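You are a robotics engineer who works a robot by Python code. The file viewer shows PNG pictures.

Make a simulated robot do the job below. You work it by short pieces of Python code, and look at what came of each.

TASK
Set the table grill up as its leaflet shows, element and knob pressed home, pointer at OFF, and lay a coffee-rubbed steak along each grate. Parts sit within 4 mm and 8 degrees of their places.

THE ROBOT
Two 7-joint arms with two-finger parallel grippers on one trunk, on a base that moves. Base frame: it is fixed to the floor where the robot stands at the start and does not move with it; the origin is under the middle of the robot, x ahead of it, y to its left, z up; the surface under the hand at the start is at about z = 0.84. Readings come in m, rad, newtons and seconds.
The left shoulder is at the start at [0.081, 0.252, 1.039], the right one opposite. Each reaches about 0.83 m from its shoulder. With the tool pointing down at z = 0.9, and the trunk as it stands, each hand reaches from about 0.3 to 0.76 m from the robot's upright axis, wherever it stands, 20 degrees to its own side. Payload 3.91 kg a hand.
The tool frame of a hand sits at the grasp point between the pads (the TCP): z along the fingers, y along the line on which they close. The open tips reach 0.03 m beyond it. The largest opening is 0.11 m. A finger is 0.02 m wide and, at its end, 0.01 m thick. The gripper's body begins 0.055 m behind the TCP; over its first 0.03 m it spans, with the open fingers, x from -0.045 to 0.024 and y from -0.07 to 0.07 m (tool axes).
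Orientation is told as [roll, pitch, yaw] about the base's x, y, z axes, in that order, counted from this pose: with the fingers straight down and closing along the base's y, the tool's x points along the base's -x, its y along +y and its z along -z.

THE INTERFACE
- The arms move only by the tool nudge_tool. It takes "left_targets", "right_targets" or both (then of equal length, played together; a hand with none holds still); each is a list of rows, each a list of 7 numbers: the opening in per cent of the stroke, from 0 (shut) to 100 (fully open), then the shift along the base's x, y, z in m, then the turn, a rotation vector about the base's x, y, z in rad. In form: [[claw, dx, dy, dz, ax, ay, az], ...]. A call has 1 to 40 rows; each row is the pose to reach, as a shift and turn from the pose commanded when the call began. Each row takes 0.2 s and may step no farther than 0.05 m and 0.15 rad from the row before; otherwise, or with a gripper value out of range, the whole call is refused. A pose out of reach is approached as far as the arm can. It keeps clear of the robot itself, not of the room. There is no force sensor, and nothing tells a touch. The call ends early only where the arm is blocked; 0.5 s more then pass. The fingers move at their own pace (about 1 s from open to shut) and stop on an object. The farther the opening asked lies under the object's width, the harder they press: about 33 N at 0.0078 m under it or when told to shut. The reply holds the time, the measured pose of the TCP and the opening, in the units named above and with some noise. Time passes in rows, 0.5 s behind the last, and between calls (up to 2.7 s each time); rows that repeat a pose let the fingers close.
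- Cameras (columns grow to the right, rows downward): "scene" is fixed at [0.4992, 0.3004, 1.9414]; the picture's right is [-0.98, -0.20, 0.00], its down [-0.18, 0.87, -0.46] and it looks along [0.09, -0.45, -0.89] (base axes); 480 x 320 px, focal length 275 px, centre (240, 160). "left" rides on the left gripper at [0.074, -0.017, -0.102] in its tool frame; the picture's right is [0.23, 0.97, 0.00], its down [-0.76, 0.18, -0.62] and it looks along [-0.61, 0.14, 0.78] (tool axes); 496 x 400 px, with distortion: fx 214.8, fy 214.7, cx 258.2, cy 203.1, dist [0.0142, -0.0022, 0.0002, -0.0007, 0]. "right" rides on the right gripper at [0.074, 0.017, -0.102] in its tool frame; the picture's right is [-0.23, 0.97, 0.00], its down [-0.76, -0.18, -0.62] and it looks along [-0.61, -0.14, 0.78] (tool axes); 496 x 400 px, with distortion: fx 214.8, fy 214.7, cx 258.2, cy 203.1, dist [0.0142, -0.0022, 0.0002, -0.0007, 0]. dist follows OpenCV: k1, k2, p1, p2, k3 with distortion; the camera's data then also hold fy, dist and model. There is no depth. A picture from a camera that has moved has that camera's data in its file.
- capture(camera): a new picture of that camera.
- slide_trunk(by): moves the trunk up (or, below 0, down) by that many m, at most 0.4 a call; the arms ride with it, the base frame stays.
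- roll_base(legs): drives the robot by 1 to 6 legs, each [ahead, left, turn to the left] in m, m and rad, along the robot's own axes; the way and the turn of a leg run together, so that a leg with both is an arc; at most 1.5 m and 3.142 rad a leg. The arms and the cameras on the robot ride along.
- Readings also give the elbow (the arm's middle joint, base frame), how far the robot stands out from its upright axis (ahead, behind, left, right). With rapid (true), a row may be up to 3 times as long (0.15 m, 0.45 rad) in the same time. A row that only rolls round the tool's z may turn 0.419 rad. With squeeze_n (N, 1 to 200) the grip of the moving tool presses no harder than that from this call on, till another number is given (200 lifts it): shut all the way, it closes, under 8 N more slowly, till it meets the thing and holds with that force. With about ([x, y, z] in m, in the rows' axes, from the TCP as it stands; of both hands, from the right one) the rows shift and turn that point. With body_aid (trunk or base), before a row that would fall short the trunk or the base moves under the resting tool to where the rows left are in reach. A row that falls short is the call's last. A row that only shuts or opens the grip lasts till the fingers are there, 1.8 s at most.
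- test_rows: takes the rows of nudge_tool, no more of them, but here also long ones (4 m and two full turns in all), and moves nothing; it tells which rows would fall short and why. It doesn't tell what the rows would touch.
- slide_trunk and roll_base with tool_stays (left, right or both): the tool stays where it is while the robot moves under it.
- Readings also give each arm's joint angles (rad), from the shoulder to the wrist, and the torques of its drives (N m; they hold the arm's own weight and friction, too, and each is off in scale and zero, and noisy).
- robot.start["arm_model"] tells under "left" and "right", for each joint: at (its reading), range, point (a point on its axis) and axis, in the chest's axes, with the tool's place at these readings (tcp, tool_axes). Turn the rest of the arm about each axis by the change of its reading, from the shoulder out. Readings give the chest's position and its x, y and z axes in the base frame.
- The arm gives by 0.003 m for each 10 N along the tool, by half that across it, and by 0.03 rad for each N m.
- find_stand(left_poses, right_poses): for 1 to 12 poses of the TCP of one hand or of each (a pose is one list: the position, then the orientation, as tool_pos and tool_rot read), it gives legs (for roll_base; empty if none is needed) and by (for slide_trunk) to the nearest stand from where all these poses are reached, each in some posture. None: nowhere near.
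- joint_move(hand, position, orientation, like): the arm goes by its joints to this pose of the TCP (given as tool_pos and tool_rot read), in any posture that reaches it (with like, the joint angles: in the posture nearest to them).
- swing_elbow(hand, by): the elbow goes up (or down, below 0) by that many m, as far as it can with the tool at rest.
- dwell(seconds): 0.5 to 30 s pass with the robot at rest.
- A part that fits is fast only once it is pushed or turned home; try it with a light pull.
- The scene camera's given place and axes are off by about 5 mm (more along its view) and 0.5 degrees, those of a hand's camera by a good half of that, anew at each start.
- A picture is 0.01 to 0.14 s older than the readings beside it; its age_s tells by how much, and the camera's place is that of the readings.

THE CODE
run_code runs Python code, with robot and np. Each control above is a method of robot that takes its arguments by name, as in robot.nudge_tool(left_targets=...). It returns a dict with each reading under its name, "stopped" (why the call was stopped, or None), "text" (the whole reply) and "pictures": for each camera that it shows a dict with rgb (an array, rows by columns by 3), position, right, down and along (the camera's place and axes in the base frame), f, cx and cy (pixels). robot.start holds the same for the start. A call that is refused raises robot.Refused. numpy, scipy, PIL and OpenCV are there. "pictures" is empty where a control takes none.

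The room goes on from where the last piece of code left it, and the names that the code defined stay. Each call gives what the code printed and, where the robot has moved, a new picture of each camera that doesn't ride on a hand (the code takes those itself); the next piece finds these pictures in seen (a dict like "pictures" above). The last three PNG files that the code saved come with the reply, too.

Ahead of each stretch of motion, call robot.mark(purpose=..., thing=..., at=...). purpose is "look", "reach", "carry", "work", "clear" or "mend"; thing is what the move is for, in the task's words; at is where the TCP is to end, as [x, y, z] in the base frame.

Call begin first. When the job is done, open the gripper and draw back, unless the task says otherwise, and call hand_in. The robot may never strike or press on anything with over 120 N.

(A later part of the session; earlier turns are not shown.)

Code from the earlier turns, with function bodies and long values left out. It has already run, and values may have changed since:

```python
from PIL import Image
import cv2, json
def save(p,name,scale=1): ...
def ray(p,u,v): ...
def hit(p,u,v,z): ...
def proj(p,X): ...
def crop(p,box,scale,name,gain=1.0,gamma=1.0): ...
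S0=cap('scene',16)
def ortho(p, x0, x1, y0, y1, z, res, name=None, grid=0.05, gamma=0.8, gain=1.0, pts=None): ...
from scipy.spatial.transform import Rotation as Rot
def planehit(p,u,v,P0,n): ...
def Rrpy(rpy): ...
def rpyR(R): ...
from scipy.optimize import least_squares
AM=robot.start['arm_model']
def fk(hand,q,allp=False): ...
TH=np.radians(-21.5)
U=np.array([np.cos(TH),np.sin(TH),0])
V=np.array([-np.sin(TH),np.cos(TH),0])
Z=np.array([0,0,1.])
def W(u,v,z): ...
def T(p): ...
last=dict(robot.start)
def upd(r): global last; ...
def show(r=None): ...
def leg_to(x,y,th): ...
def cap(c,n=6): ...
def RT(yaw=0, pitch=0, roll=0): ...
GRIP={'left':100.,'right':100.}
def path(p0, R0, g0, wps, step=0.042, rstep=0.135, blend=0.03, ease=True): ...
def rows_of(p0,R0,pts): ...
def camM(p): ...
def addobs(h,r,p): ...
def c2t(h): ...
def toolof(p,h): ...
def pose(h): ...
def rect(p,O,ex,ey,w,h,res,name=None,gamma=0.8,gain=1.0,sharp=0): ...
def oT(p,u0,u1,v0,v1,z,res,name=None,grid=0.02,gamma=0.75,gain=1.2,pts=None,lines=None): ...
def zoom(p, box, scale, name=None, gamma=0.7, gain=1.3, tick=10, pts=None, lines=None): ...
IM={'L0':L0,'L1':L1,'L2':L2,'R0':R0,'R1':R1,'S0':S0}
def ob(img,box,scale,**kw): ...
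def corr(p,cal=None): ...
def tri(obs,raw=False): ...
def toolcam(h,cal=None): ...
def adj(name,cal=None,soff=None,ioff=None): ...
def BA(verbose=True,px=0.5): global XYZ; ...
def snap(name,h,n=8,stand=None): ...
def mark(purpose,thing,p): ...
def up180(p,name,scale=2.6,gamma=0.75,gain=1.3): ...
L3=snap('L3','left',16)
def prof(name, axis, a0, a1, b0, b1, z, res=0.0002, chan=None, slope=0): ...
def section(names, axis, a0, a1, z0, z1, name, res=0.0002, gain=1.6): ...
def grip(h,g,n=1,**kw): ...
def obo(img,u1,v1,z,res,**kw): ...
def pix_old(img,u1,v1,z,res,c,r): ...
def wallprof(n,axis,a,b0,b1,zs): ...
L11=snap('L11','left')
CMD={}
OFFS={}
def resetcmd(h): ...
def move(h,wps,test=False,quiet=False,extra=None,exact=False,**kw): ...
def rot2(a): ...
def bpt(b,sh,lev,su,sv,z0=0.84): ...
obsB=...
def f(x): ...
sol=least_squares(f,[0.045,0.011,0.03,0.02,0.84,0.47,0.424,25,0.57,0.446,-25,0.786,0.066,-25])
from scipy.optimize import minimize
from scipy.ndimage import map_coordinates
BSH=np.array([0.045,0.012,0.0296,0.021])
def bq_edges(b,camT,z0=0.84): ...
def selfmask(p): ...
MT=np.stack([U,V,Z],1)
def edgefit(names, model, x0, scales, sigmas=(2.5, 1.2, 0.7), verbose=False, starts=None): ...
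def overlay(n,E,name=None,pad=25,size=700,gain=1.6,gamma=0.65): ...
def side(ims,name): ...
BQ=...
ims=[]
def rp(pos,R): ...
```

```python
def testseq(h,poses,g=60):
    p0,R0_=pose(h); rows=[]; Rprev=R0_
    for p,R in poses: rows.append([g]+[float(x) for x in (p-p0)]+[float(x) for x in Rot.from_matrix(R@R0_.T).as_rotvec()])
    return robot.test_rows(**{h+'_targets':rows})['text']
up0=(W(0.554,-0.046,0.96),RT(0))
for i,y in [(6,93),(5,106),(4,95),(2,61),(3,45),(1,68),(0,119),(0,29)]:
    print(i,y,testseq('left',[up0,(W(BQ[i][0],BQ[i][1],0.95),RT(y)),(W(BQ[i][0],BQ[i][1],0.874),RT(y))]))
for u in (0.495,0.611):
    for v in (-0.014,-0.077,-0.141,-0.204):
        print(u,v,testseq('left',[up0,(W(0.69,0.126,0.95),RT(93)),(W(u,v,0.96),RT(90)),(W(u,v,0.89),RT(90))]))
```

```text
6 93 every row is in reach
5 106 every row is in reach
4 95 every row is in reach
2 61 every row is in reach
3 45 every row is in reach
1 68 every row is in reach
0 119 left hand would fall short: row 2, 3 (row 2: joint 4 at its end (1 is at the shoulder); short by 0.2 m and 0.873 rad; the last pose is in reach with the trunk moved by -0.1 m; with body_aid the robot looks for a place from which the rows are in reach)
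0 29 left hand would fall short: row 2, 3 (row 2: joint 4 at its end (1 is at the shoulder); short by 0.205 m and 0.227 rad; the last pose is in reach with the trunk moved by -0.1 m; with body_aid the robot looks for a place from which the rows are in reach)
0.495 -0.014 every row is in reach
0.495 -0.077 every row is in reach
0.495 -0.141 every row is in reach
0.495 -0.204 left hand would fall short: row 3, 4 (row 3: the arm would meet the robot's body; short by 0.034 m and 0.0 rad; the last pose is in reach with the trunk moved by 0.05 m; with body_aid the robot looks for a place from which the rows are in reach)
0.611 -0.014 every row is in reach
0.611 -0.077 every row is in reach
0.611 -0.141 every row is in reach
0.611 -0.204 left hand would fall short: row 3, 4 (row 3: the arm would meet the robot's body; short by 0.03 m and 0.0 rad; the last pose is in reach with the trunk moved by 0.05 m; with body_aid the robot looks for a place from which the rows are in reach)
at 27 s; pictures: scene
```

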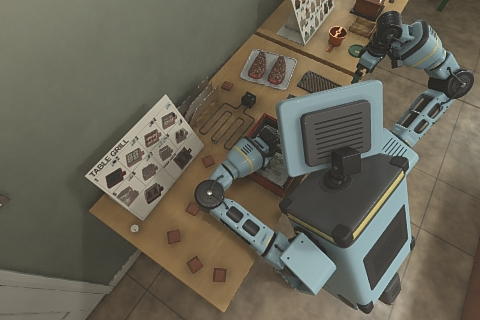

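```python
for q4 in [0.035,0.3,0.6,2.4,2.513]:
    q=list(AM['left']['at']); q[3]=q4; _,_,pts=fk('left',q,True); print(q4,np.linalg.norm(pts[5]-pts[1]))
C=np.array(last['chest position']); CR=np.array(last['chest axes']).T; print('shoulder',T(C+CR@np.array([0.02,0.252,0])))
for y,pi in [(119,0),(29,0),(29,-8),(29,-12),(119,-10),(119,-15)]:
    print(y,pi,testseq('left',[up0,(W(0.6,0.4,0.95),RT(y,pi)),(W(BQ[0][0],BQ[0][1],0.93),RT(y,pi)),(W(BQ[0][0],BQ[0][1],0.874),RT(y,pi))]))
for z in (0.95,0.94,0.93,0.92):
  for u in (0.495,0.611):
    print(z,u,testseq('left',[up0,(W(0.69,0.126,0.95),RT(93)),(W(u,-0.1,0.95),RT(90)),(W(u,-0.14,z),RT(90)),(W(u,-0.204,z),RT(90)),(W(u,-0.204,0.89),RT(90))]))
for y in (0,40,70):
    print('knob',y,testseq('left',[up0,(W(0.7,0.4,0.95),RT(y)),(W(0.85,0.468,0.92),RT(y)),(W(0.85,0.468,0.88),RT(y))]))
```

```text
0.035 0.6408964887985092
0.3 0.6417450198576508
0.6 0.629157615007696
2.4 0.2888624001901915
2.513 0.25612356398661834
shoulder [0.27752911 0.27237573 1.035256  ]
119 0 left hand would fall short: row 4 (row 4: joint 4 at its end (1 is at the shoulder); short by 0.038 m and 0.0 rad; the last pose is in reach with the trunk moved by -0.1 m; with body_aid the robot looks for a place from which the rows are in reach)
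29 0 left hand would fall short: row 4 (row 4: joint 4 at its end (1 is at the shoulder); short by 0.038 m and 0.0 rad; the last pose is in reach with the trunk moved by -0.1 m; with body_aid the robot looks for a place from which the rows are in reach)
29 -8 every row is in reach
29 -12 every row is in reach
119 -10 every row is in reach
119 -15 every row is in reach
0.95 0.495 left hand would fall short: row 5, 6 (row 5: the arm would meet the robot's body; short by 0.034 m and 0.0 rad; the last pose is in reach with the trunk moved by 0.05 m; with body_aid the robot looks for a place from which the rows are in reach)
0.95 0.611 left hand would fall short: row 5, 6 (row 5: the arm would meet the robot's body; short by 0.027 m and 0.0 rad; the last pose is in reach with the trunk moved by 0.05 m; with body_aid the robot looks for a place from which the rows are in reach)
0.94 0.495 left hand would fall short: row 5, 6 (row 5: the arm would meet the robot's body; short by 0.032 m and 0.0 rad; the last pose is in reach with the trunk moved by 0.05 m; with body_aid the robot looks for a place from which the rows are in reach)
0.94 0.611 left hand would fall short: row 5, 6 (row 5: the arm would meet the robot's body; short by 0.024 m and 0.0 rad; the last pose is in reach with the trunk moved by 0.05 m; with body_aid the robot looks for a place from which the rows are in reach)
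0.93 0.495 left hand would fall short: row 5, 6 (row 5: the arm would meet the robot's body; short by 0.032 m and 0.0 rad; the last pose is in reach with the trunk moved by 0.05 m; with body_aid the robot looks for a place from which the rows are in reach)
0.93 0.611 left hand would fall short: row 5, 6 (row 5: the arm would meet the robot's body; short by 0.022 m and 0.0 rad; the last pose is in reach with the trunk moved by 0.05 m; with body_aid the robot looks for a place from which the rows are in reach)
0.92 0.495 left hand would fall short: row 5, 6 (row 5: the arm would meet the robot's body; short by 0.032 m and 0.0 rad; the last pose is in reach with the trunk moved by 0.05 m; with body_aid the robot looks for a place from which the rows are in reach)
0.92 0.611 left hand would fall short: row 5, 6 (row 5: the arm would meet the robot's body; short by 0.022 m and 0.0 rad; the last pose is in reach with the trunk moved by 0.05 m; with body_aid the robot looks for a place from which the rows are in reach)
knob 0 every row is in reach
knob 40 every row is in reach
knob 70 every row is in reach
at 27 s; pictures: scene
```

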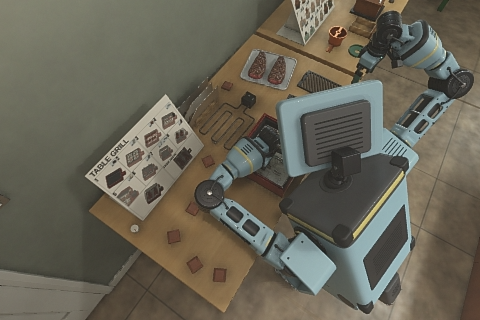

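```python
ZG=0.875
def bq_look(i,name,h='left',starts=True):
    p=snap(name,h); st=[(du,dv,0) for du in np.arange(-0.008,0.0081,0.002) for dv in np.arange(-0.008,0.0081,0.002)] if starts else None
    b=edgefit([name],bq_edges,BQ[i],[0.002,0.002,3],sigmas=(1.8,0.9),starts=st)
    print('briquette',i,np.round(b,4),'shift mm',np.round(1000*(b[:2]-np.array(BQ[i][:2])),1)); BQ[i]=list(b)
    return overlay(name,bq_edges(b,T(adj(name)['position'])),pad=50,size=600)
b=BQ[6]
mark('reach','a briquette',W(b[0],b[1],ZG))
move('left',[(W(0.555,-0.045,0.93),None,26,0.035),(W(0.575,-0.02,0.962),RT(15),40),(W(0.67,0.10,0.955),RT(80),62),(W(b[0],b[1],0.915),RT(b[2]+90),62,0.035)])
bq_look(6,'L16').save('a.png'); up180(IM['L16'],'b.png')
```

```text
left 14 rows t 29.8 T [0.6895 0.1265 0.9148] err mm [ 1.3 -0.9 -0.2] off [ 0.9 -1.5  0.4] roterr [0.12 0.25 0.48] w 0.0685 elbowT [0.575 0.414 1.096] 
   q [2.379, 0.721, -1.665, 1.815, -1.393, 1.587, -0.218] tau [16.09, -0.2, 8.22, -1.51, 0.13, -0.06, 0.05]
briquette 6 [0.6882 0.1268 0.9887] shift mm [-0.  -0.7]
at 30 s; pictures: scene, a.png, b.png
```

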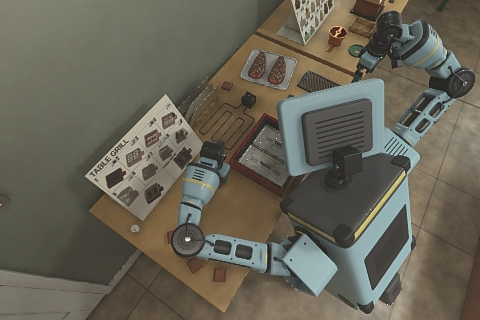

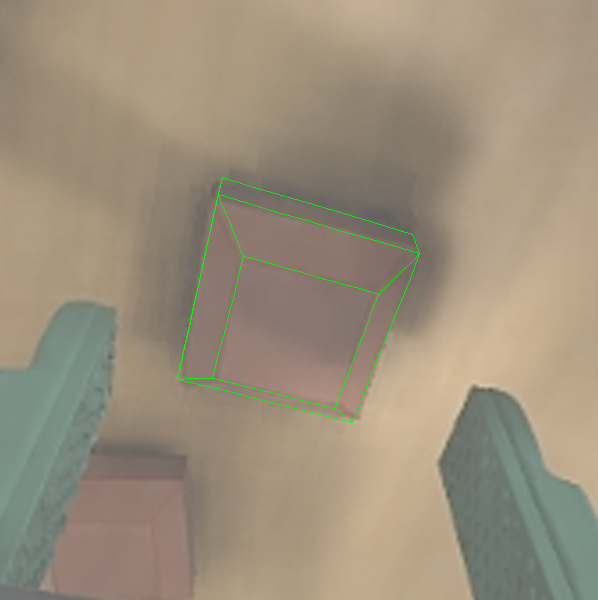

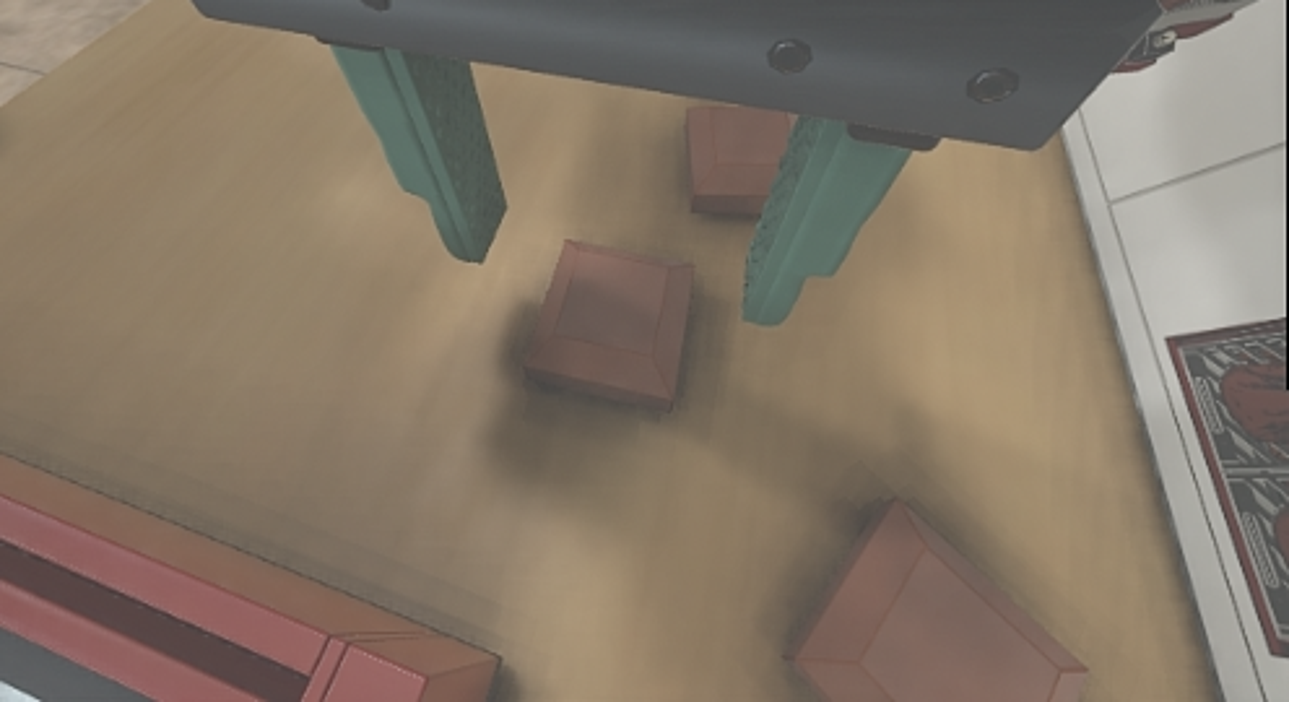

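```python
CELL={}
for nm,(uc,vc) in {'L':(0.5527,-0.0445),'R':(0.5505,-0.1727)}.items():
    for a,su in (('f',1),('n',-1)):
        for c,sv in (('l',1),('r',-1)): CELL[nm+a+c]=np.array([uc+su*0.058,vc+sv*0.0313])
HELD={}
def bq_pick(i,yaw,h='left',pitch=0,zg=ZG):
    b=BQ[i]; R=RT(yaw,pitch); c=W(b[0],b[1],zg-0.03); g=c-R[:,2]*0.03
    move(h,[(g+[0,0,0.012],R,58,0.025),(g,R,55,0.018)],exact=True); grip(h,0)
    p=snap('tmp',h); pg,Rg=toolof(p,h)
    # the pads centre and square the briquette; its place along the pads and its height stay
    o=Rg.T@(W(b[0],b[1],0.84)-pg); o[1]=0; HELD[h]=o; print('in hand',np.round(o,4)); return pg,Rg
def bq_over(cell,h='left',pitch=0,yaw=90,via=None):
    pg,Rg=pose(h); c=CELL[cell]; R=RT(yaw,pitch); tp=W(c[0],c[1],0.8565)-R@HELD[h]
    mark('carry','a briquette',tp); zc=0.962
    d=(tp-pg)*[1,1,0]; dn=d/np.linalg.norm(d); Rm=lambda f:Rot.from_rotvec(Rot.from_matrix(R@Rg.T).as_rotvec()*f).as_matrix()@Rg
    w=[(pg+dn*0.004+[0,0,0.045],Rg,0,0.035),(np.r_[(pg+dn*0.03)[:2],zc],Rm(0.15),0)]
    if via is not None: w+=[(v_,Rm(0.5),0) for v_ in via]
    w+=[(np.r_[(tp-dn*0.008)[:2],zc-0.003],R,0),(tp+[0,0,0.045],R,0,0.035),(tp+[0,0,0.014],R,0,0.025)]
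    move(h,w)
def bq_check(cell,name,h='left'):
    p=snap(name,h); pt,Rt=toolof(p,h); c=T(pt+Rt@HELD[h]); yaw=(np.degrees(rpyR(Rt)[2]-TH)+45)%90-45
    b=edgefit([name],lambda x,cam:bq_edges(x,cam,c[2]),[c[0],c[1],yaw],[0.002,0.002,3],sigmas=(1.5,0.8))
    print('held briquette predicted',np.round(c,4),round(yaw,1),'seen',np.round(b,4),'cell',CELL[cell])
    a=overlay(name,bq_edges(b,T(adj(name)['position']),c[2]),pad=40,size=600)
    cc=CELL[cell]; ln=[]
    for k,q in CELL.items():
        for s in (1,-1): ln+=[[(q[0]+s*0.0257,q[1]-0.016),(q[0]+s*0.0257,q[1]+0.016)],[(q[0]-0.016,q[1]+s*0.0257),(q[0]+0.016,q[1]+s*0.0257)]]
    o=oT(adj(name),0.425,0.69,-0.25,0.04,0.8598,0.0003,grid=0.01,gain=1.4,lines=ln)
    side([o,a],'a.png'); return b,c
bq_pick(6,BQ[6][2]+90); bq_over('Lfl'); bb=bq_check('Lfl','L17')
```

```text
left 3 rows t 30.7 T [0.6875 0.1271 0.8759] err mm [-0.6  0.4  0.9] off [ 0.3 -1.1  1.3] roterr [ 0.17  0.18 -0.34] w 0.0602 elbowT [0.578 0.414 1.082] 
   q [2.323, 0.724, -1.71, 1.834, -1.454, 1.513, -0.26] tau [16.62, 0.23, 8.07, -0.67, -0.06, -0.11, 0.05]
left grip 0 w 0.046 t 31.6 None
in hand [-0.0002  0.      0.0375]
left 8 rows t 33.7 T [ 0.6097 -0.0112  0.9065] err mm [-1.   2.2 -1.5] off [-1.4  0.8  0.4] roterr [ 0.26 -0.33  0.21] w 0.046 elbowT [0.605 0.293 1.108] 
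   q [2.388, 0.354, -1.669, 1.817, -1.368, 1.508, 0.079] tau [16.86, 1.21, 8.17, -1.33, -0.04, -0.03, 0.08]
held briquette predicted [ 0.61   -0.0108  0.869 ] 0.2 seen [ 0.6089 -0.0098  4.0495] cell [ 0.6107 -0.0132]
at 34 s; pictures: scene, a.png
```

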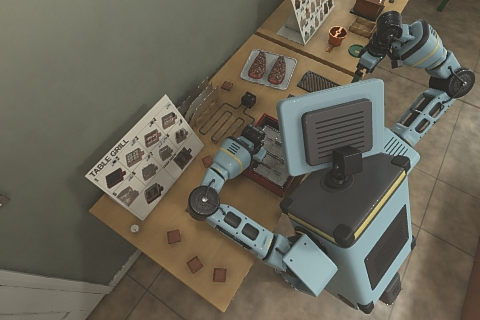

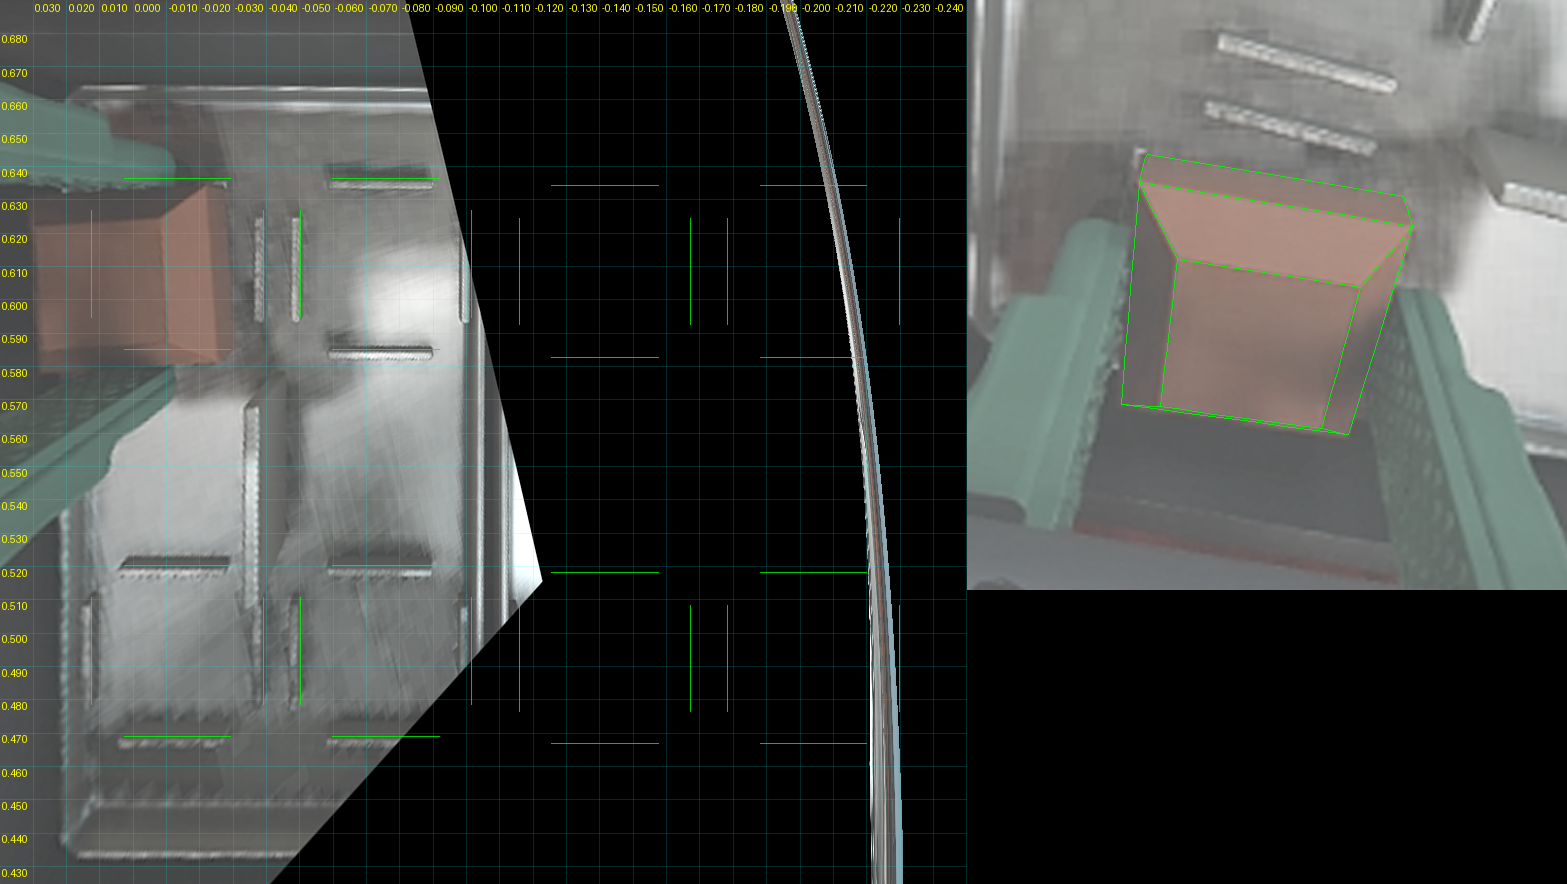

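```python
def bq_place(b,c,cellxy,h='left',cyaw=0.0,zf=0.8565,open_=50):
    pt,Rt=pose(h); Rz=Rot.from_euler('z',np.radians(cyaw-b[2])).as_matrix(); B=W(b[0],b[1],c[2])
    tp=W(cellxy[0],cellxy[1],zf+0.0003)+Rz@(pt-B); R=Rz@Rt
    move(h,[(tp+[0,0,0.007],R,0,0.01),(tp,R,0,0.008)],exact=True)
    mark('clear','a briquette',tp+[0,0,0.06]); grip(h,open_)
def bq_verify(cell,name,h='left',zf=0.8565):
    snap(name,h); cc=CELL[cell]
    b=edgefit([name],lambda x,cam:bq_edges(x,cam,zf),[cc[0],cc[1],0],[0.002,0.002,3],sigmas=(1.5,0.8),starts=[(a,c,y) for a in(-.002,0,.002) for c in(-.002,0,.002) for y in(-4,0,4)])
    print('placed',cell,np.round(b,4),'off mm',np.round(1000*(b[:2]-cc),1))
    return overlay(name,bq_edges(b,T(adj(name)['position']),zf),pad=45,size=700)
for k in CELL:
    if k[0]=='L': CELL[k]=CELL[k]+[-0.0017,0.0011]
bq_place(*bb,CELL['Lfl'])
side([bq_verify('Lfl','L18'),zoom(IM['L18'],(150,60,380,240),3.5,tick=0,gain=1.7)],'a.png')
```

```text
left 3 rows t 34.7 T [ 0.6093 -0.0152  0.8942] err mm [-0.4 -1.7 -0. ] off [-1.8 -0.9  0.4] roterr [-0.06  0.07 -0.14] w 0.046 elbowT [0.605 0.294 1.102] 
   q [2.363, 0.347, -1.676, 1.815, -1.395, 1.496, 0.012] tau [17.84, 1.32, 8.51, -1.83, 0.12, 0.06, -0.04]
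left grip 50 w 0.0552 t 35.2 None
placed Lfl [ 0.6088 -0.0142 -0.4725] off mm [-0.2 -2.1]
at 35 s; pictures: scene, a.png
```

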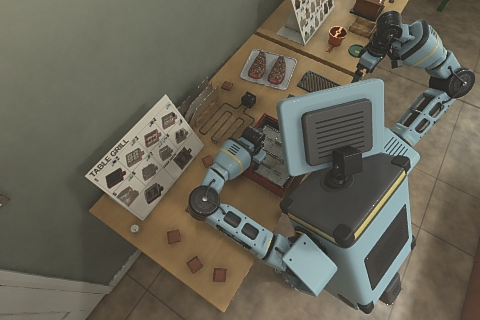

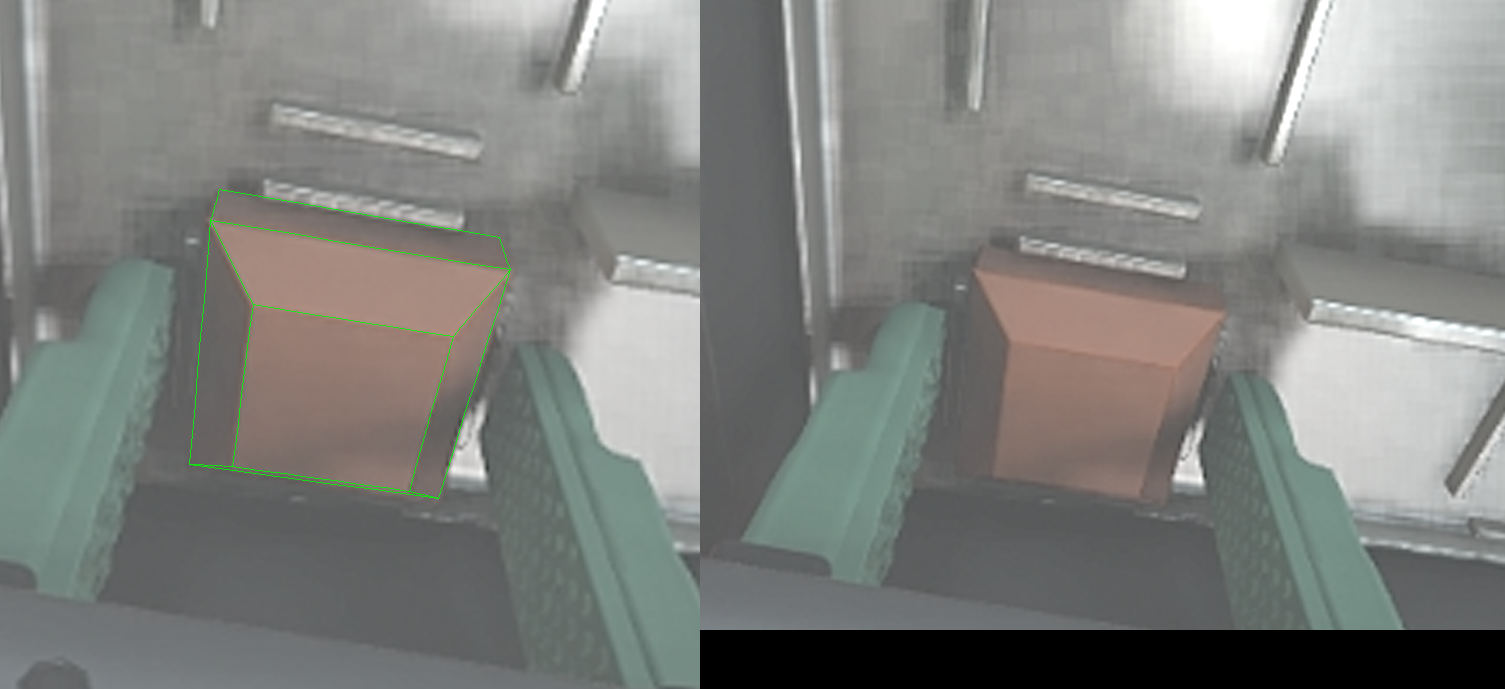

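```python
import inspect
WB=0.35
def move(h,wps,test=False,quiet=False,extra=None,exact=False,wb=None,**kw):
    pm,Rm=pose(h); pc,Rc=CMD[h]
    offnow=np.r_[pm-pc,Rot.from_matrix(Rm@Rc.T).as_rotvec()]; w=wb if wb is not None else (0.5 if exact else WB)
    off=w*offnow+(1-w)*np.mean(OFFS[h][-10:],0)
    p0=pc+off[:3]; R0_=Rot.from_rotvec(off[3:]).as_matrix()@Rc
    pts=path(p0,R0_,GRIP[h],wps)
    if extra: pts+= [(pts[-1][0],pts[-1][1],g) for g in extra]
    rows=rows_of(p0,R0_,pts)
    if test:
        r=robot.test_rows(**{h+'_targets':rows}); print(len(rows),'rows:',r['text']); return r
    t=robot.test_rows(**{h+'_targets':rows})['text']
    if 'every row is in reach' not in t: raise RuntimeError('not moved: '+t)
    r=upd(robot.nudge_tool(**{h+'_targets':rows},**kw)); GRIP[h]=rows[-1][0]
    for hh in ['left','right']: addobs(hh,r,robot.capture(camera=hh)['pictures'][hh])
    p1,R1_=pose(h); CMD[h]=(pc+np.array(rows[-1][1:4]),Rot.from_rotvec(rows[-1][4:]).as_matrix()@Rc)
    o=np.r_[p1-CMD[h][0],Rot.from_matrix(R1_@CMD[h][1].T).as_rotvec()]
    if not quiet:
        print(h,len(rows),'rows t',r['t'],'T',np.round(T(p1),4),'err mm',np.round(1000*(T(p1)-T(pts[-1][0])),1),'off',np.round(1000*T(o[:3]),1),'roterr',np.round(np.degrees(T(Rot.from_matrix(R1_@pts[-1][1].T).as_rotvec())),2),'w',r[h+'_gripper_width'],'elbowT',np.round(T(r[h+'_elbow']),3),'\n   q',r[h+'_joint angles'],'tau',r[h+'_joint torques'])
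    if r['stopped'] or np.linalg.norm(o[:3])>0.02:
        resetcmd(h); raise RuntimeError('stopped: '+str(r['stopped'])+r['text'][:400])
    OFFS[h].append(o)
    return r
def fitbest(names,model,x0,scales,starts,sigmas=(1.5,0.8),top=4):
    # several starts, keep the one with the best fine score
    res=[edgefit(names,model,np.array(x0)+np.array(s),scales,sigmas=sigmas) for s in starts]
    return edgefit(names,model,np.zeros(len(x0)),np.array(scales)*0.3,sigmas=(sigmas[-1],),starts=res),res
def bq_look(i,name,h='left'):
    p=snap(name,h); st=[(du,dv,0) for du in np.arange(-0.008,0.0081,0.002) for dv in np.arange(-0.008,0.0081,0.002)]
    b=edgefit([name],bq_edges,BQ[i],[0.002,0.002,3],sigmas=(1.8,),starts=st); b[2]=BQ[i][2]
    b,res=fitbest([name],bq_edges,b,[0.002,0.002,3],[(0,0,y) for y in (-4,-2,0,2,4)],sigmas=(1.2,0.7))
    print('briquette',i,np.round(b,4),'shift mm',np.round(1000*(b[:2]-np.array(BQ[i][:2])),1),'yaws',[round(r[2],1) for r in res]); BQ[i]=list(b)
    a=overlay(name,bq_edges(b,T(adj(name)['position'])),pad=30,size=600)
    o=oT(adj(name),b[0]-0.04,b[0]+0.04,b[1]-0.04,b[1]+0.04,0.852,0.00013,grid=0,gain=1.8,pts=[np.array(b[:2])+rot2(b[2])@np.array(c)*0.0225 for c in [(1,1),(1,-1),(-1,1),(-1,-1)]])
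    side([a,o],'a.png')
ZG=0.8742
def bq_go(i,yaw,h='left',pitch=0,via=None):
    b=BQ[i]; p0,R0_=pose(h); R=RT(yaw,pitch); g=W(b[0],b[1],ZG-0.03)-R[:,2]*0.03; mark('reach','a briquette',g)
    d=(g-p0)*[1,1,0]; dn=d/np.linalg.norm(d); Rm=lambda f:Rot.from_rotvec(Rot.from_matrix(R@R0_.T).as_rotvec()*f).as_matrix()@R0_
    w=[(p0+[0,0,0.035],R0_,GRIP[h],0.035),(np.r_[(p0+dn*0.012)[:2],0.957],R0_,56)]
    if via is not None: w+=[(v_,Rm(0.6),62) for v_ in via]
    w+=[(np.r_[(g-dn*0.03)[:2],0.95],R,62),(g+[0,0,0.038],R,62,0.035)]
    move(h,w)
bq_go(5,BQ[5][2]+90); bq_look(5,'L19')
```

```text
left 9 rows t 37.4 T [0.7175 0.2066 0.9112] err mm [-0.7 -2.1 -1. ] off [-1.6 -2.9 -0.4] roterr [ 0.14  0.04 -0.08] w 0.0681 elbowT [0.545 0.462 1.092] 
   q [2.381, 0.894, -1.696, 1.782, -1.422, 1.593, -0.213] tau [16.42, -1.19, 8.07, -1.25, -0.04, -0.02, 0.09]
briquette 5 [ 0.7177  0.2091 15.8272] shift mm [-0.6  0.4] yaws [np.float64(15.8), np.float64(15.8), np.float64(15.8), np.float64(15.8), np.float64(15.8)]
at 37 s; pictures: scene, a.png
```

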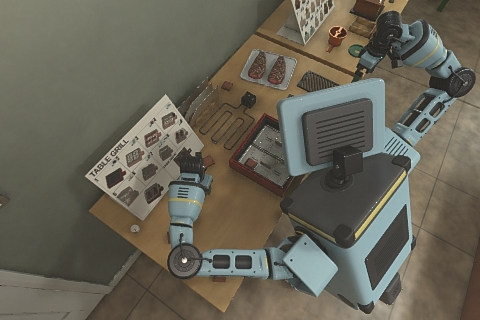

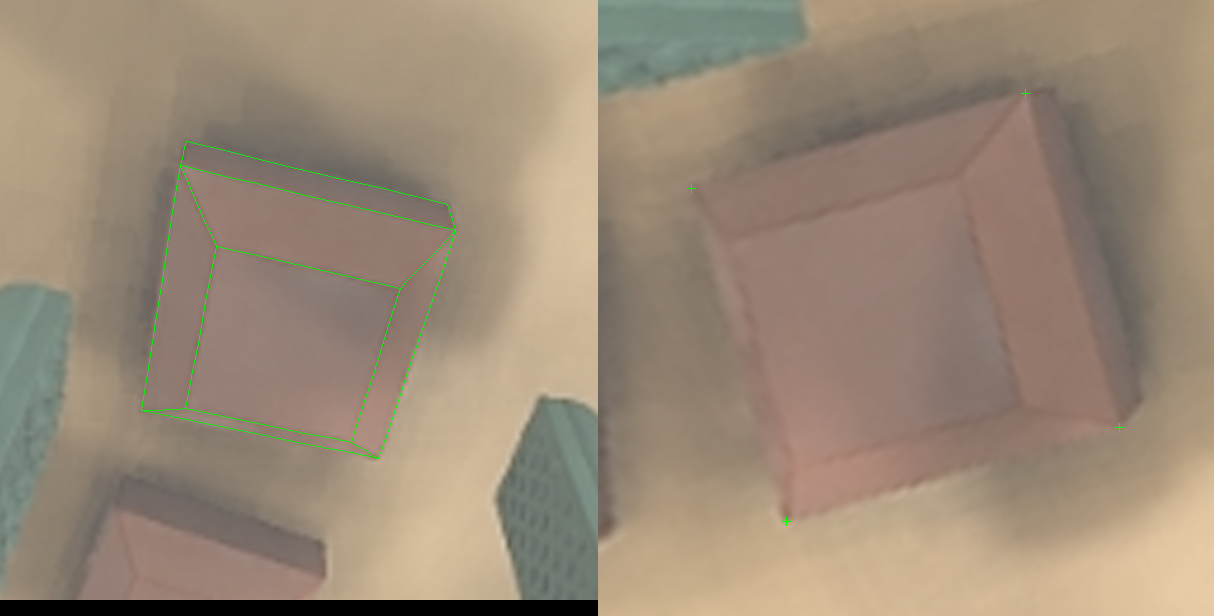

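```python
def bq_pick(i,yaw,h='left',pitch=0,zg=None):
    zg=zg or ZG; b=BQ[i]; R=RT(yaw,pitch); c=W(b[0],b[1],zg-0.03); g=c-R[:,2]*0.03
    move(h,[(g+[0,0,0.012],R,58,0.025),(g,R,55,0.018)]); p0,_=pose(h); grip(h,0)
    pg,Rg=pose(h)
    o=Rg.T@(W(b[0],b[1],0.84)-pg); o[1]=0; HELD[h]=o; print('in hand',np.round(o,4),'moved on closing',np.round(1000*T(pg-p0),1)); return pg,Rg
bq_pick(5,BQ[5][2]+90); bq_over('Lnl'); bb=bq_check('Lnl','L20')
```

```text
left 3 rows t 38.5 T [0.7177 0.2092 0.8745] err mm [0.  0.2 0.3] off [-0.9 -1.5  0.5] roterr [ 0.17  0.03 -0.  ] w 0.0602 elbowT [0.546 0.467 1.073] 
   q [2.314, 0.906, -1.717, 1.796, -1.48, 1.532, -0.213] tau [16.03, -0.42, 8.06, -0.63, 0.02, -0.05, 0.04]
left grip 0 w 0.0451 t 39.5 None
in hand [-0.0007  0.      0.0348] moved on closing [-0.6 -1.1  0.3]
left 12 rows t 42.3 T [ 0.4932 -0.0123  0.9068] err mm [0.2 0.5 1.5] off [-0.7 -1.2  2.2] roterr [ 0.31 -0.09 -0.09] w 0.0451 elbowT [0.599 0.274 1.129] 
   q [2.438, 0.29, -1.642, 2.136, -1.333, 1.442, 0.45] tau [14.82, 2.04, 7.67, -2.05, 0.03, 0.01, 0.03]
held briquette predicted [ 0.4933 -0.0114  0.872 ] -0.1 seen [ 0.4925 -0.0134  0.6815] cell [ 0.493  -0.0121]
at 42 s; pictures: scene, a.png
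```

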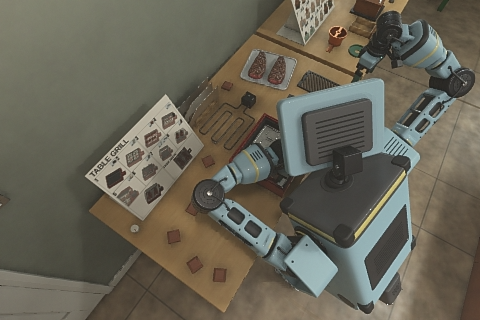

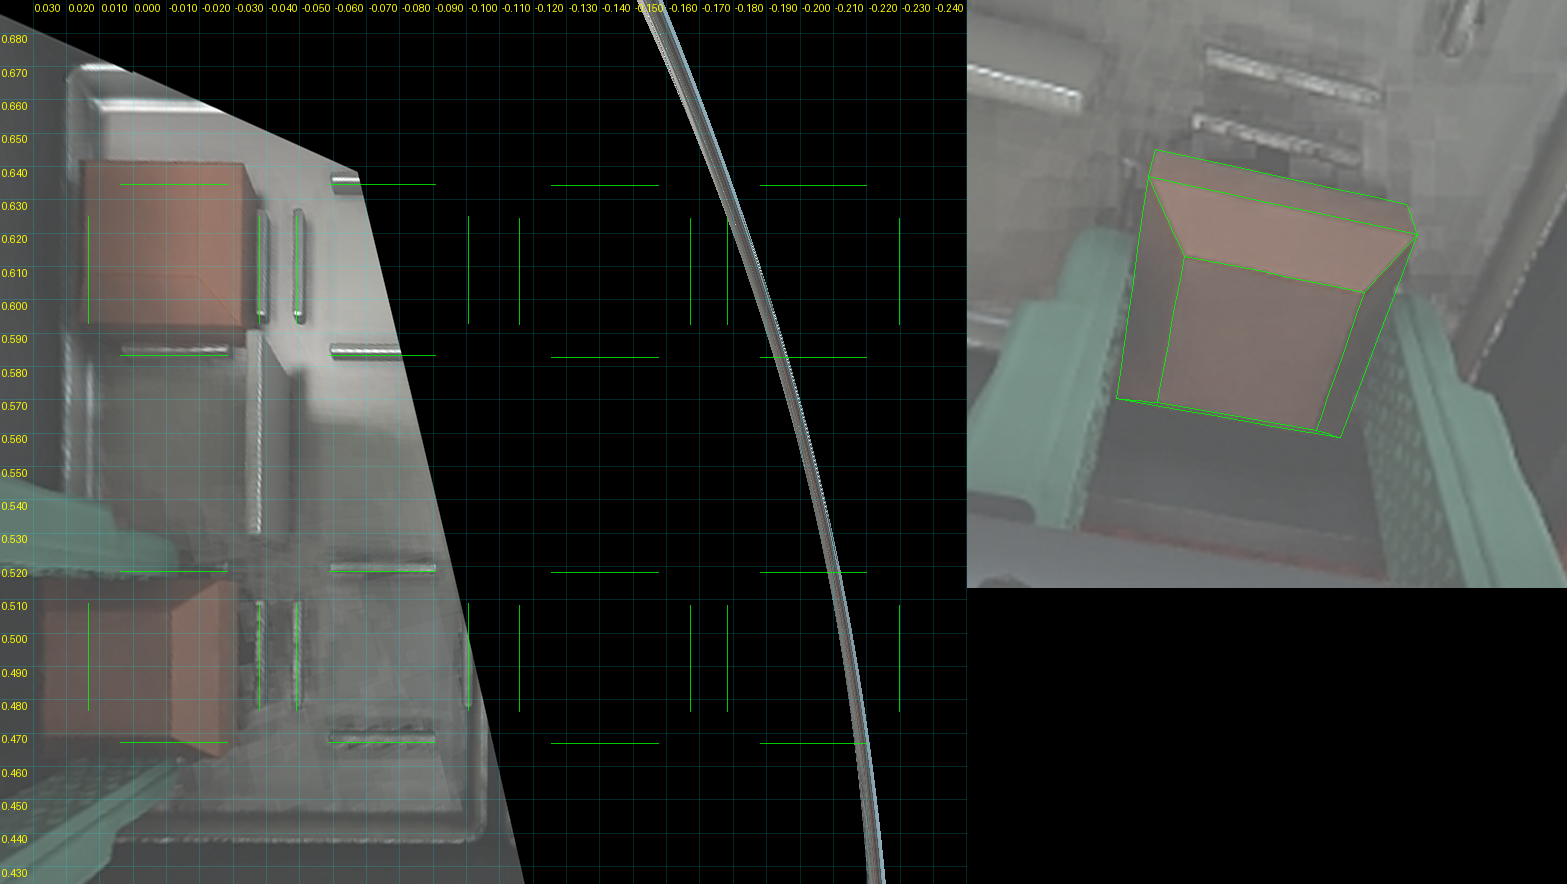

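```python
def bq_place(b,c,cellxy,h='left',cyaw=0.0,zf=0.8565,open_=50):
    pt,Rt=pose(h); Rz=Rot.from_euler('z',np.radians(cyaw-b[2])).as_matrix(); B=W(b[0],b[1],c[2])
    tp=W(cellxy[0],cellxy[1],zf+0.0003)+Rz@(pt-B); R=Rz@Rt
    move(h,[(tp+[0,0,0.007],R,0,0.01),(tp,R,0,0.008)])
    mark('clear','a briquette',tp+[0,0,0.06]); grip(h,open_)
CELL['Lnl']+=[0.0006,0]; CELL['Lnr']+=[0.0006,0]
bq_place(*bb,CELL['Lnl'])
side([bq_verify('Lnl','L21'),zoom(IM['L21'],(150,60,380,240),3.5,tick=0,gain=1.7)],'b.png')
```

```text
left 3 rows t 43.1 T [ 0.4941 -0.0118  0.8979] err mm [-0.3 -0.7  6.3] off [-1.  -2.   7.6] roterr [0.31 0.06 0.06] w 0.0451 elbowT [0.599 0.272 1.125] 
   q [2.424, 0.288, -1.655, 2.135, -1.351, 1.44, 0.438] tau [9.3, -0.15, 2.42, -0.51, -0.19, -0.33, 0.02]
left grip 50 w 0.0551 t 43.8 None
placed Lnl [ 0.4932 -0.0122 -0.6424] off mm [-0.4 -0.1]
at 44 s; pictures: scene, b.png
```

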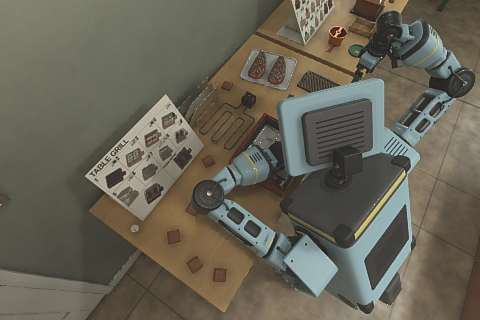

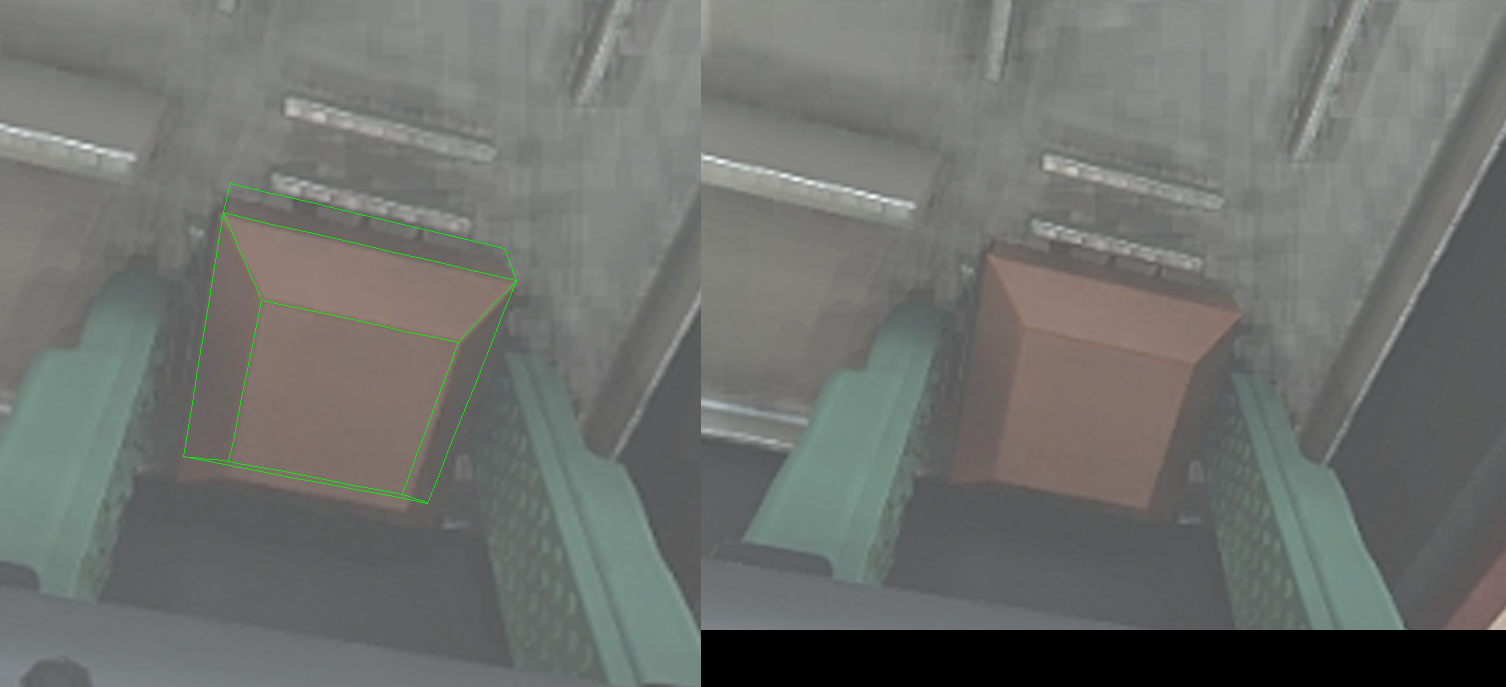

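```python
def bq6(x,cam):
    # x: u,v,z,yaw,tilt about u,tilt about v (deg)
    R=Rot.from_euler('zxy',np.radians([x[3],x[4],x[5]])).as_matrix(); c=np.array(x[:3])
    return [(c+R@a,c+R@b,w) for a,b,w in bq_edges([0,0,0],R.T@(cam-c),0.0)]
ims=[]
for n,x0 in [('L20',[0.4925,-0.0134,0.872,0.5,0,0]),('L21',[0.4932,-0.011,0.859,0,6,0]),('L18',[0.6088,-0.0142,0.8565,0,0,0])]:
    x,res=fitbest([n],bq6,x0,[0.001,0.001,0.002,2,3,3],[(0,0,0,0,0,0),(0,0.002,0.002,0,5,0),(0,-0.002,0.002,0,-5,0),(0,0,0.003,0,0,0)],sigmas=(1.2,0.7))
    print(n,np.round(x,4)); print(np.round(res,4)); ims.append(overlay(n,bq6(x,T(adj(n)['position'])),pad=25,size=520,gain=2))
side(ims,'a.png'); zoom(IM['L21'],(190,90,330,220),9,'b.png',tick=10,gain=2.2,gamma=0.8)
print(T(pose('left')[0]))
```

```text
L20 [ 0.4921 -0.0128  0.8707  0.7901 -0.2127  0.8463]
[[ 0.4922 -0.0127  0.8707  0.7549 -0.208   0.751 ]
 [ 0.4921 -0.0128  0.8707  0.792  -0.213   0.8578]
 [ 0.4921 -0.0127  0.8707  0.7849 -0.1877  0.8834]
 [ 0.4918 -0.0125  0.8702  0.9571  0.0159  1.5454]]
L21 [ 0.4941 -0.0147  0.8634 -0.6115  1.1056 -2.5436]
[[ 0.494  -0.0145  0.8632 -0.6509  1.8832 -2.5253]
 [ 0.4935 -0.0148  0.8635 -0.0893  0.7586  0.0265]
 [ 0.4935 -0.0148  0.8635 -0.0554  0.7942  0.0165]
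 [ 0.4938 -0.0148  0.8635  0.4256  1.1236 -0.333 ]]
L18 [ 0.609  -0.0151  0.8581 -0.6204 -0.6006  0.5776]
[[ 0.609  -0.0151  0.8581 -0.6124 -0.6072  0.609 ]
 [ 0.609  -0.0151  0.8581 -0.6157 -0.6135  0.5787]
 [ 0.609  -0.0151  0.8581 -0.6183 -0.5969  0.5884]
 [ 0.609  -0.0151  0.8581 -0.6045 -0.6362  0.5989]]
[ 0.49432074 -0.01010263  0.89170585]
at 44 s; pictures: a.png, b.png
```

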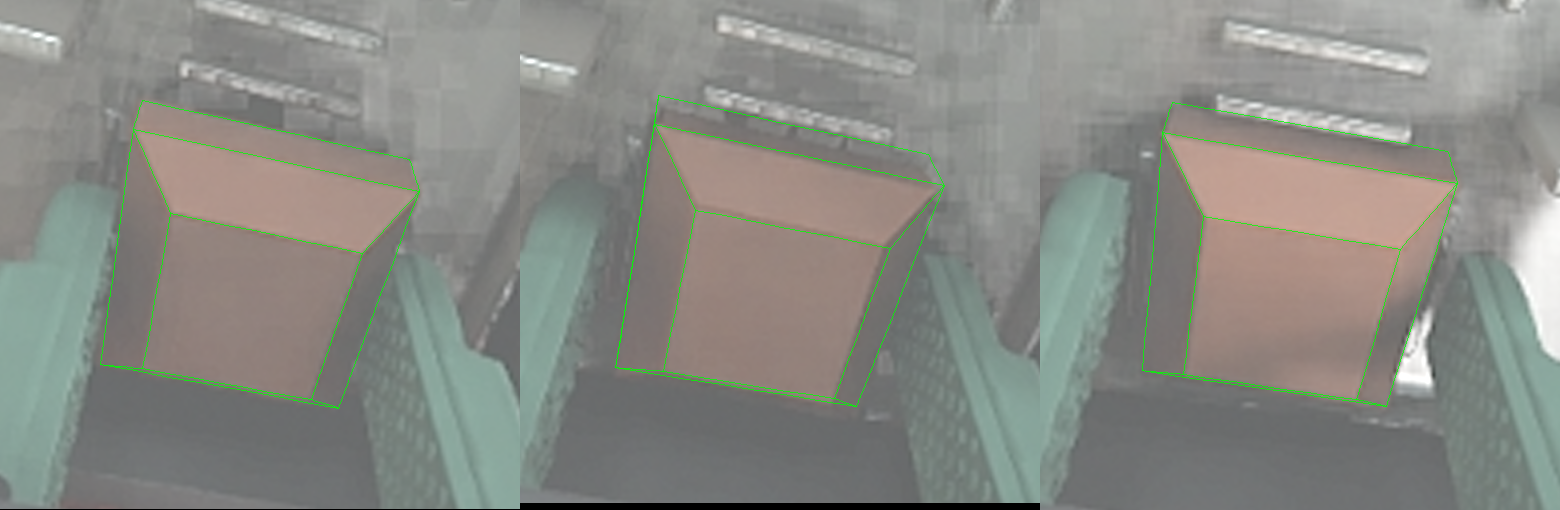

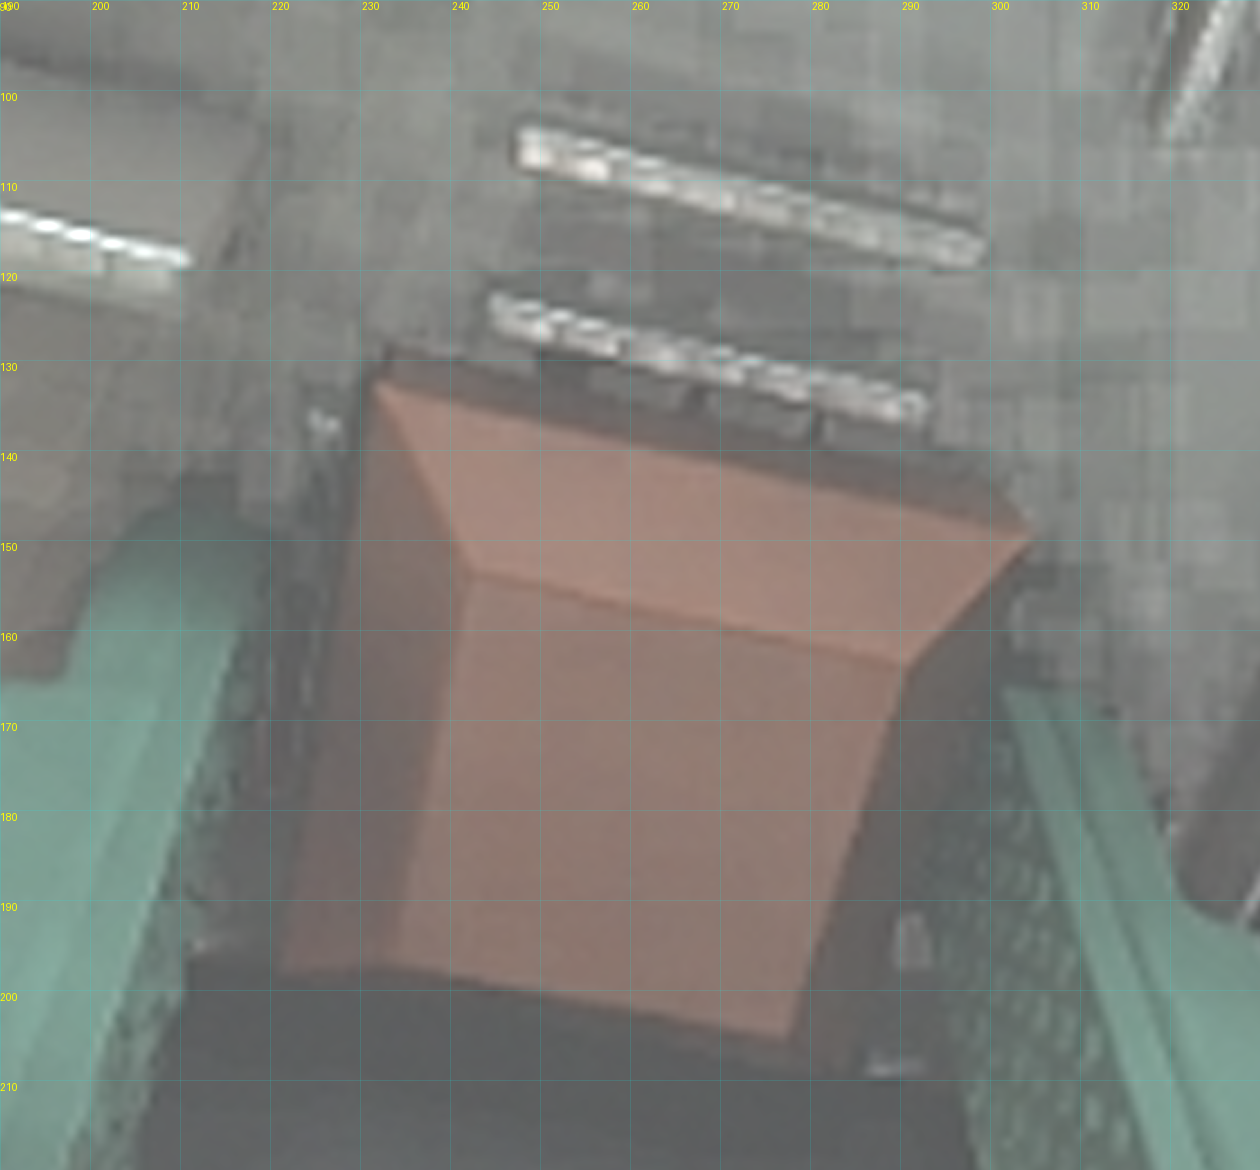

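```python
def fit6(n,box,s,l,x0):
    p=adj(n); a,h1,t,h2=BSH
    def f(x):
        R=Rot.from_euler('zxy',np.radians(x[3:])).as_matrix()
        return np.concatenate([proj(p,MT@(x[:3]+R@np.array([su*[a,a,t][lev]/2,sv*[a,a,t][lev]/2,[0,h1,h2][lev]])))-np.array(box)-np.array([c,r])/s for lev,su,sv,c,r in l])
    sol=least_squares(f,x0,x_scale=[.001,.001,.001,1,1,1]); print(np.round(sol.x,4),np.round(sol.fun,1)); return sol.x
x=fit6('L21',(190,90),9,[(1,1,-1,375,383),(1,-1,-1,1030,538),(2,1,-1,470,568),(2,-1,-1,907,666),(2,1,1,385,965),(2,-1,1,787,1037),(1,1,1,278,972),(0,1,-1,390,343),(0,-1,-1,988,482)],[0.4932,-0.011,0.859,0,6,0])
section([('L15',0.485,0.505),('L17',0.485,0.505),('L13',0.485,0.505)],'v',-0.13,-0.09,0.845,0.875,'a.png',res=0.00005)
zoom(IM['L15'],(250,0,450,200),6,'b.png',gain=1.6)
zoom(IM['L17'],(300,60,496,260),6,'c.png',gain=1.6)
```

```text
[ 0.4938 -0.011   0.8613 -1.1574  8.0019 -1.2735] [ 0.2  0.2 -0.2 -0.3 -0.2  0.1  0.3 -0.1  0.2 -0.1 -0.2 -0.1 -0.2 -0.
 -0.3 -0.   0.4  0.3]
at 44 s; pictures: a.png, b.png, c.png
```

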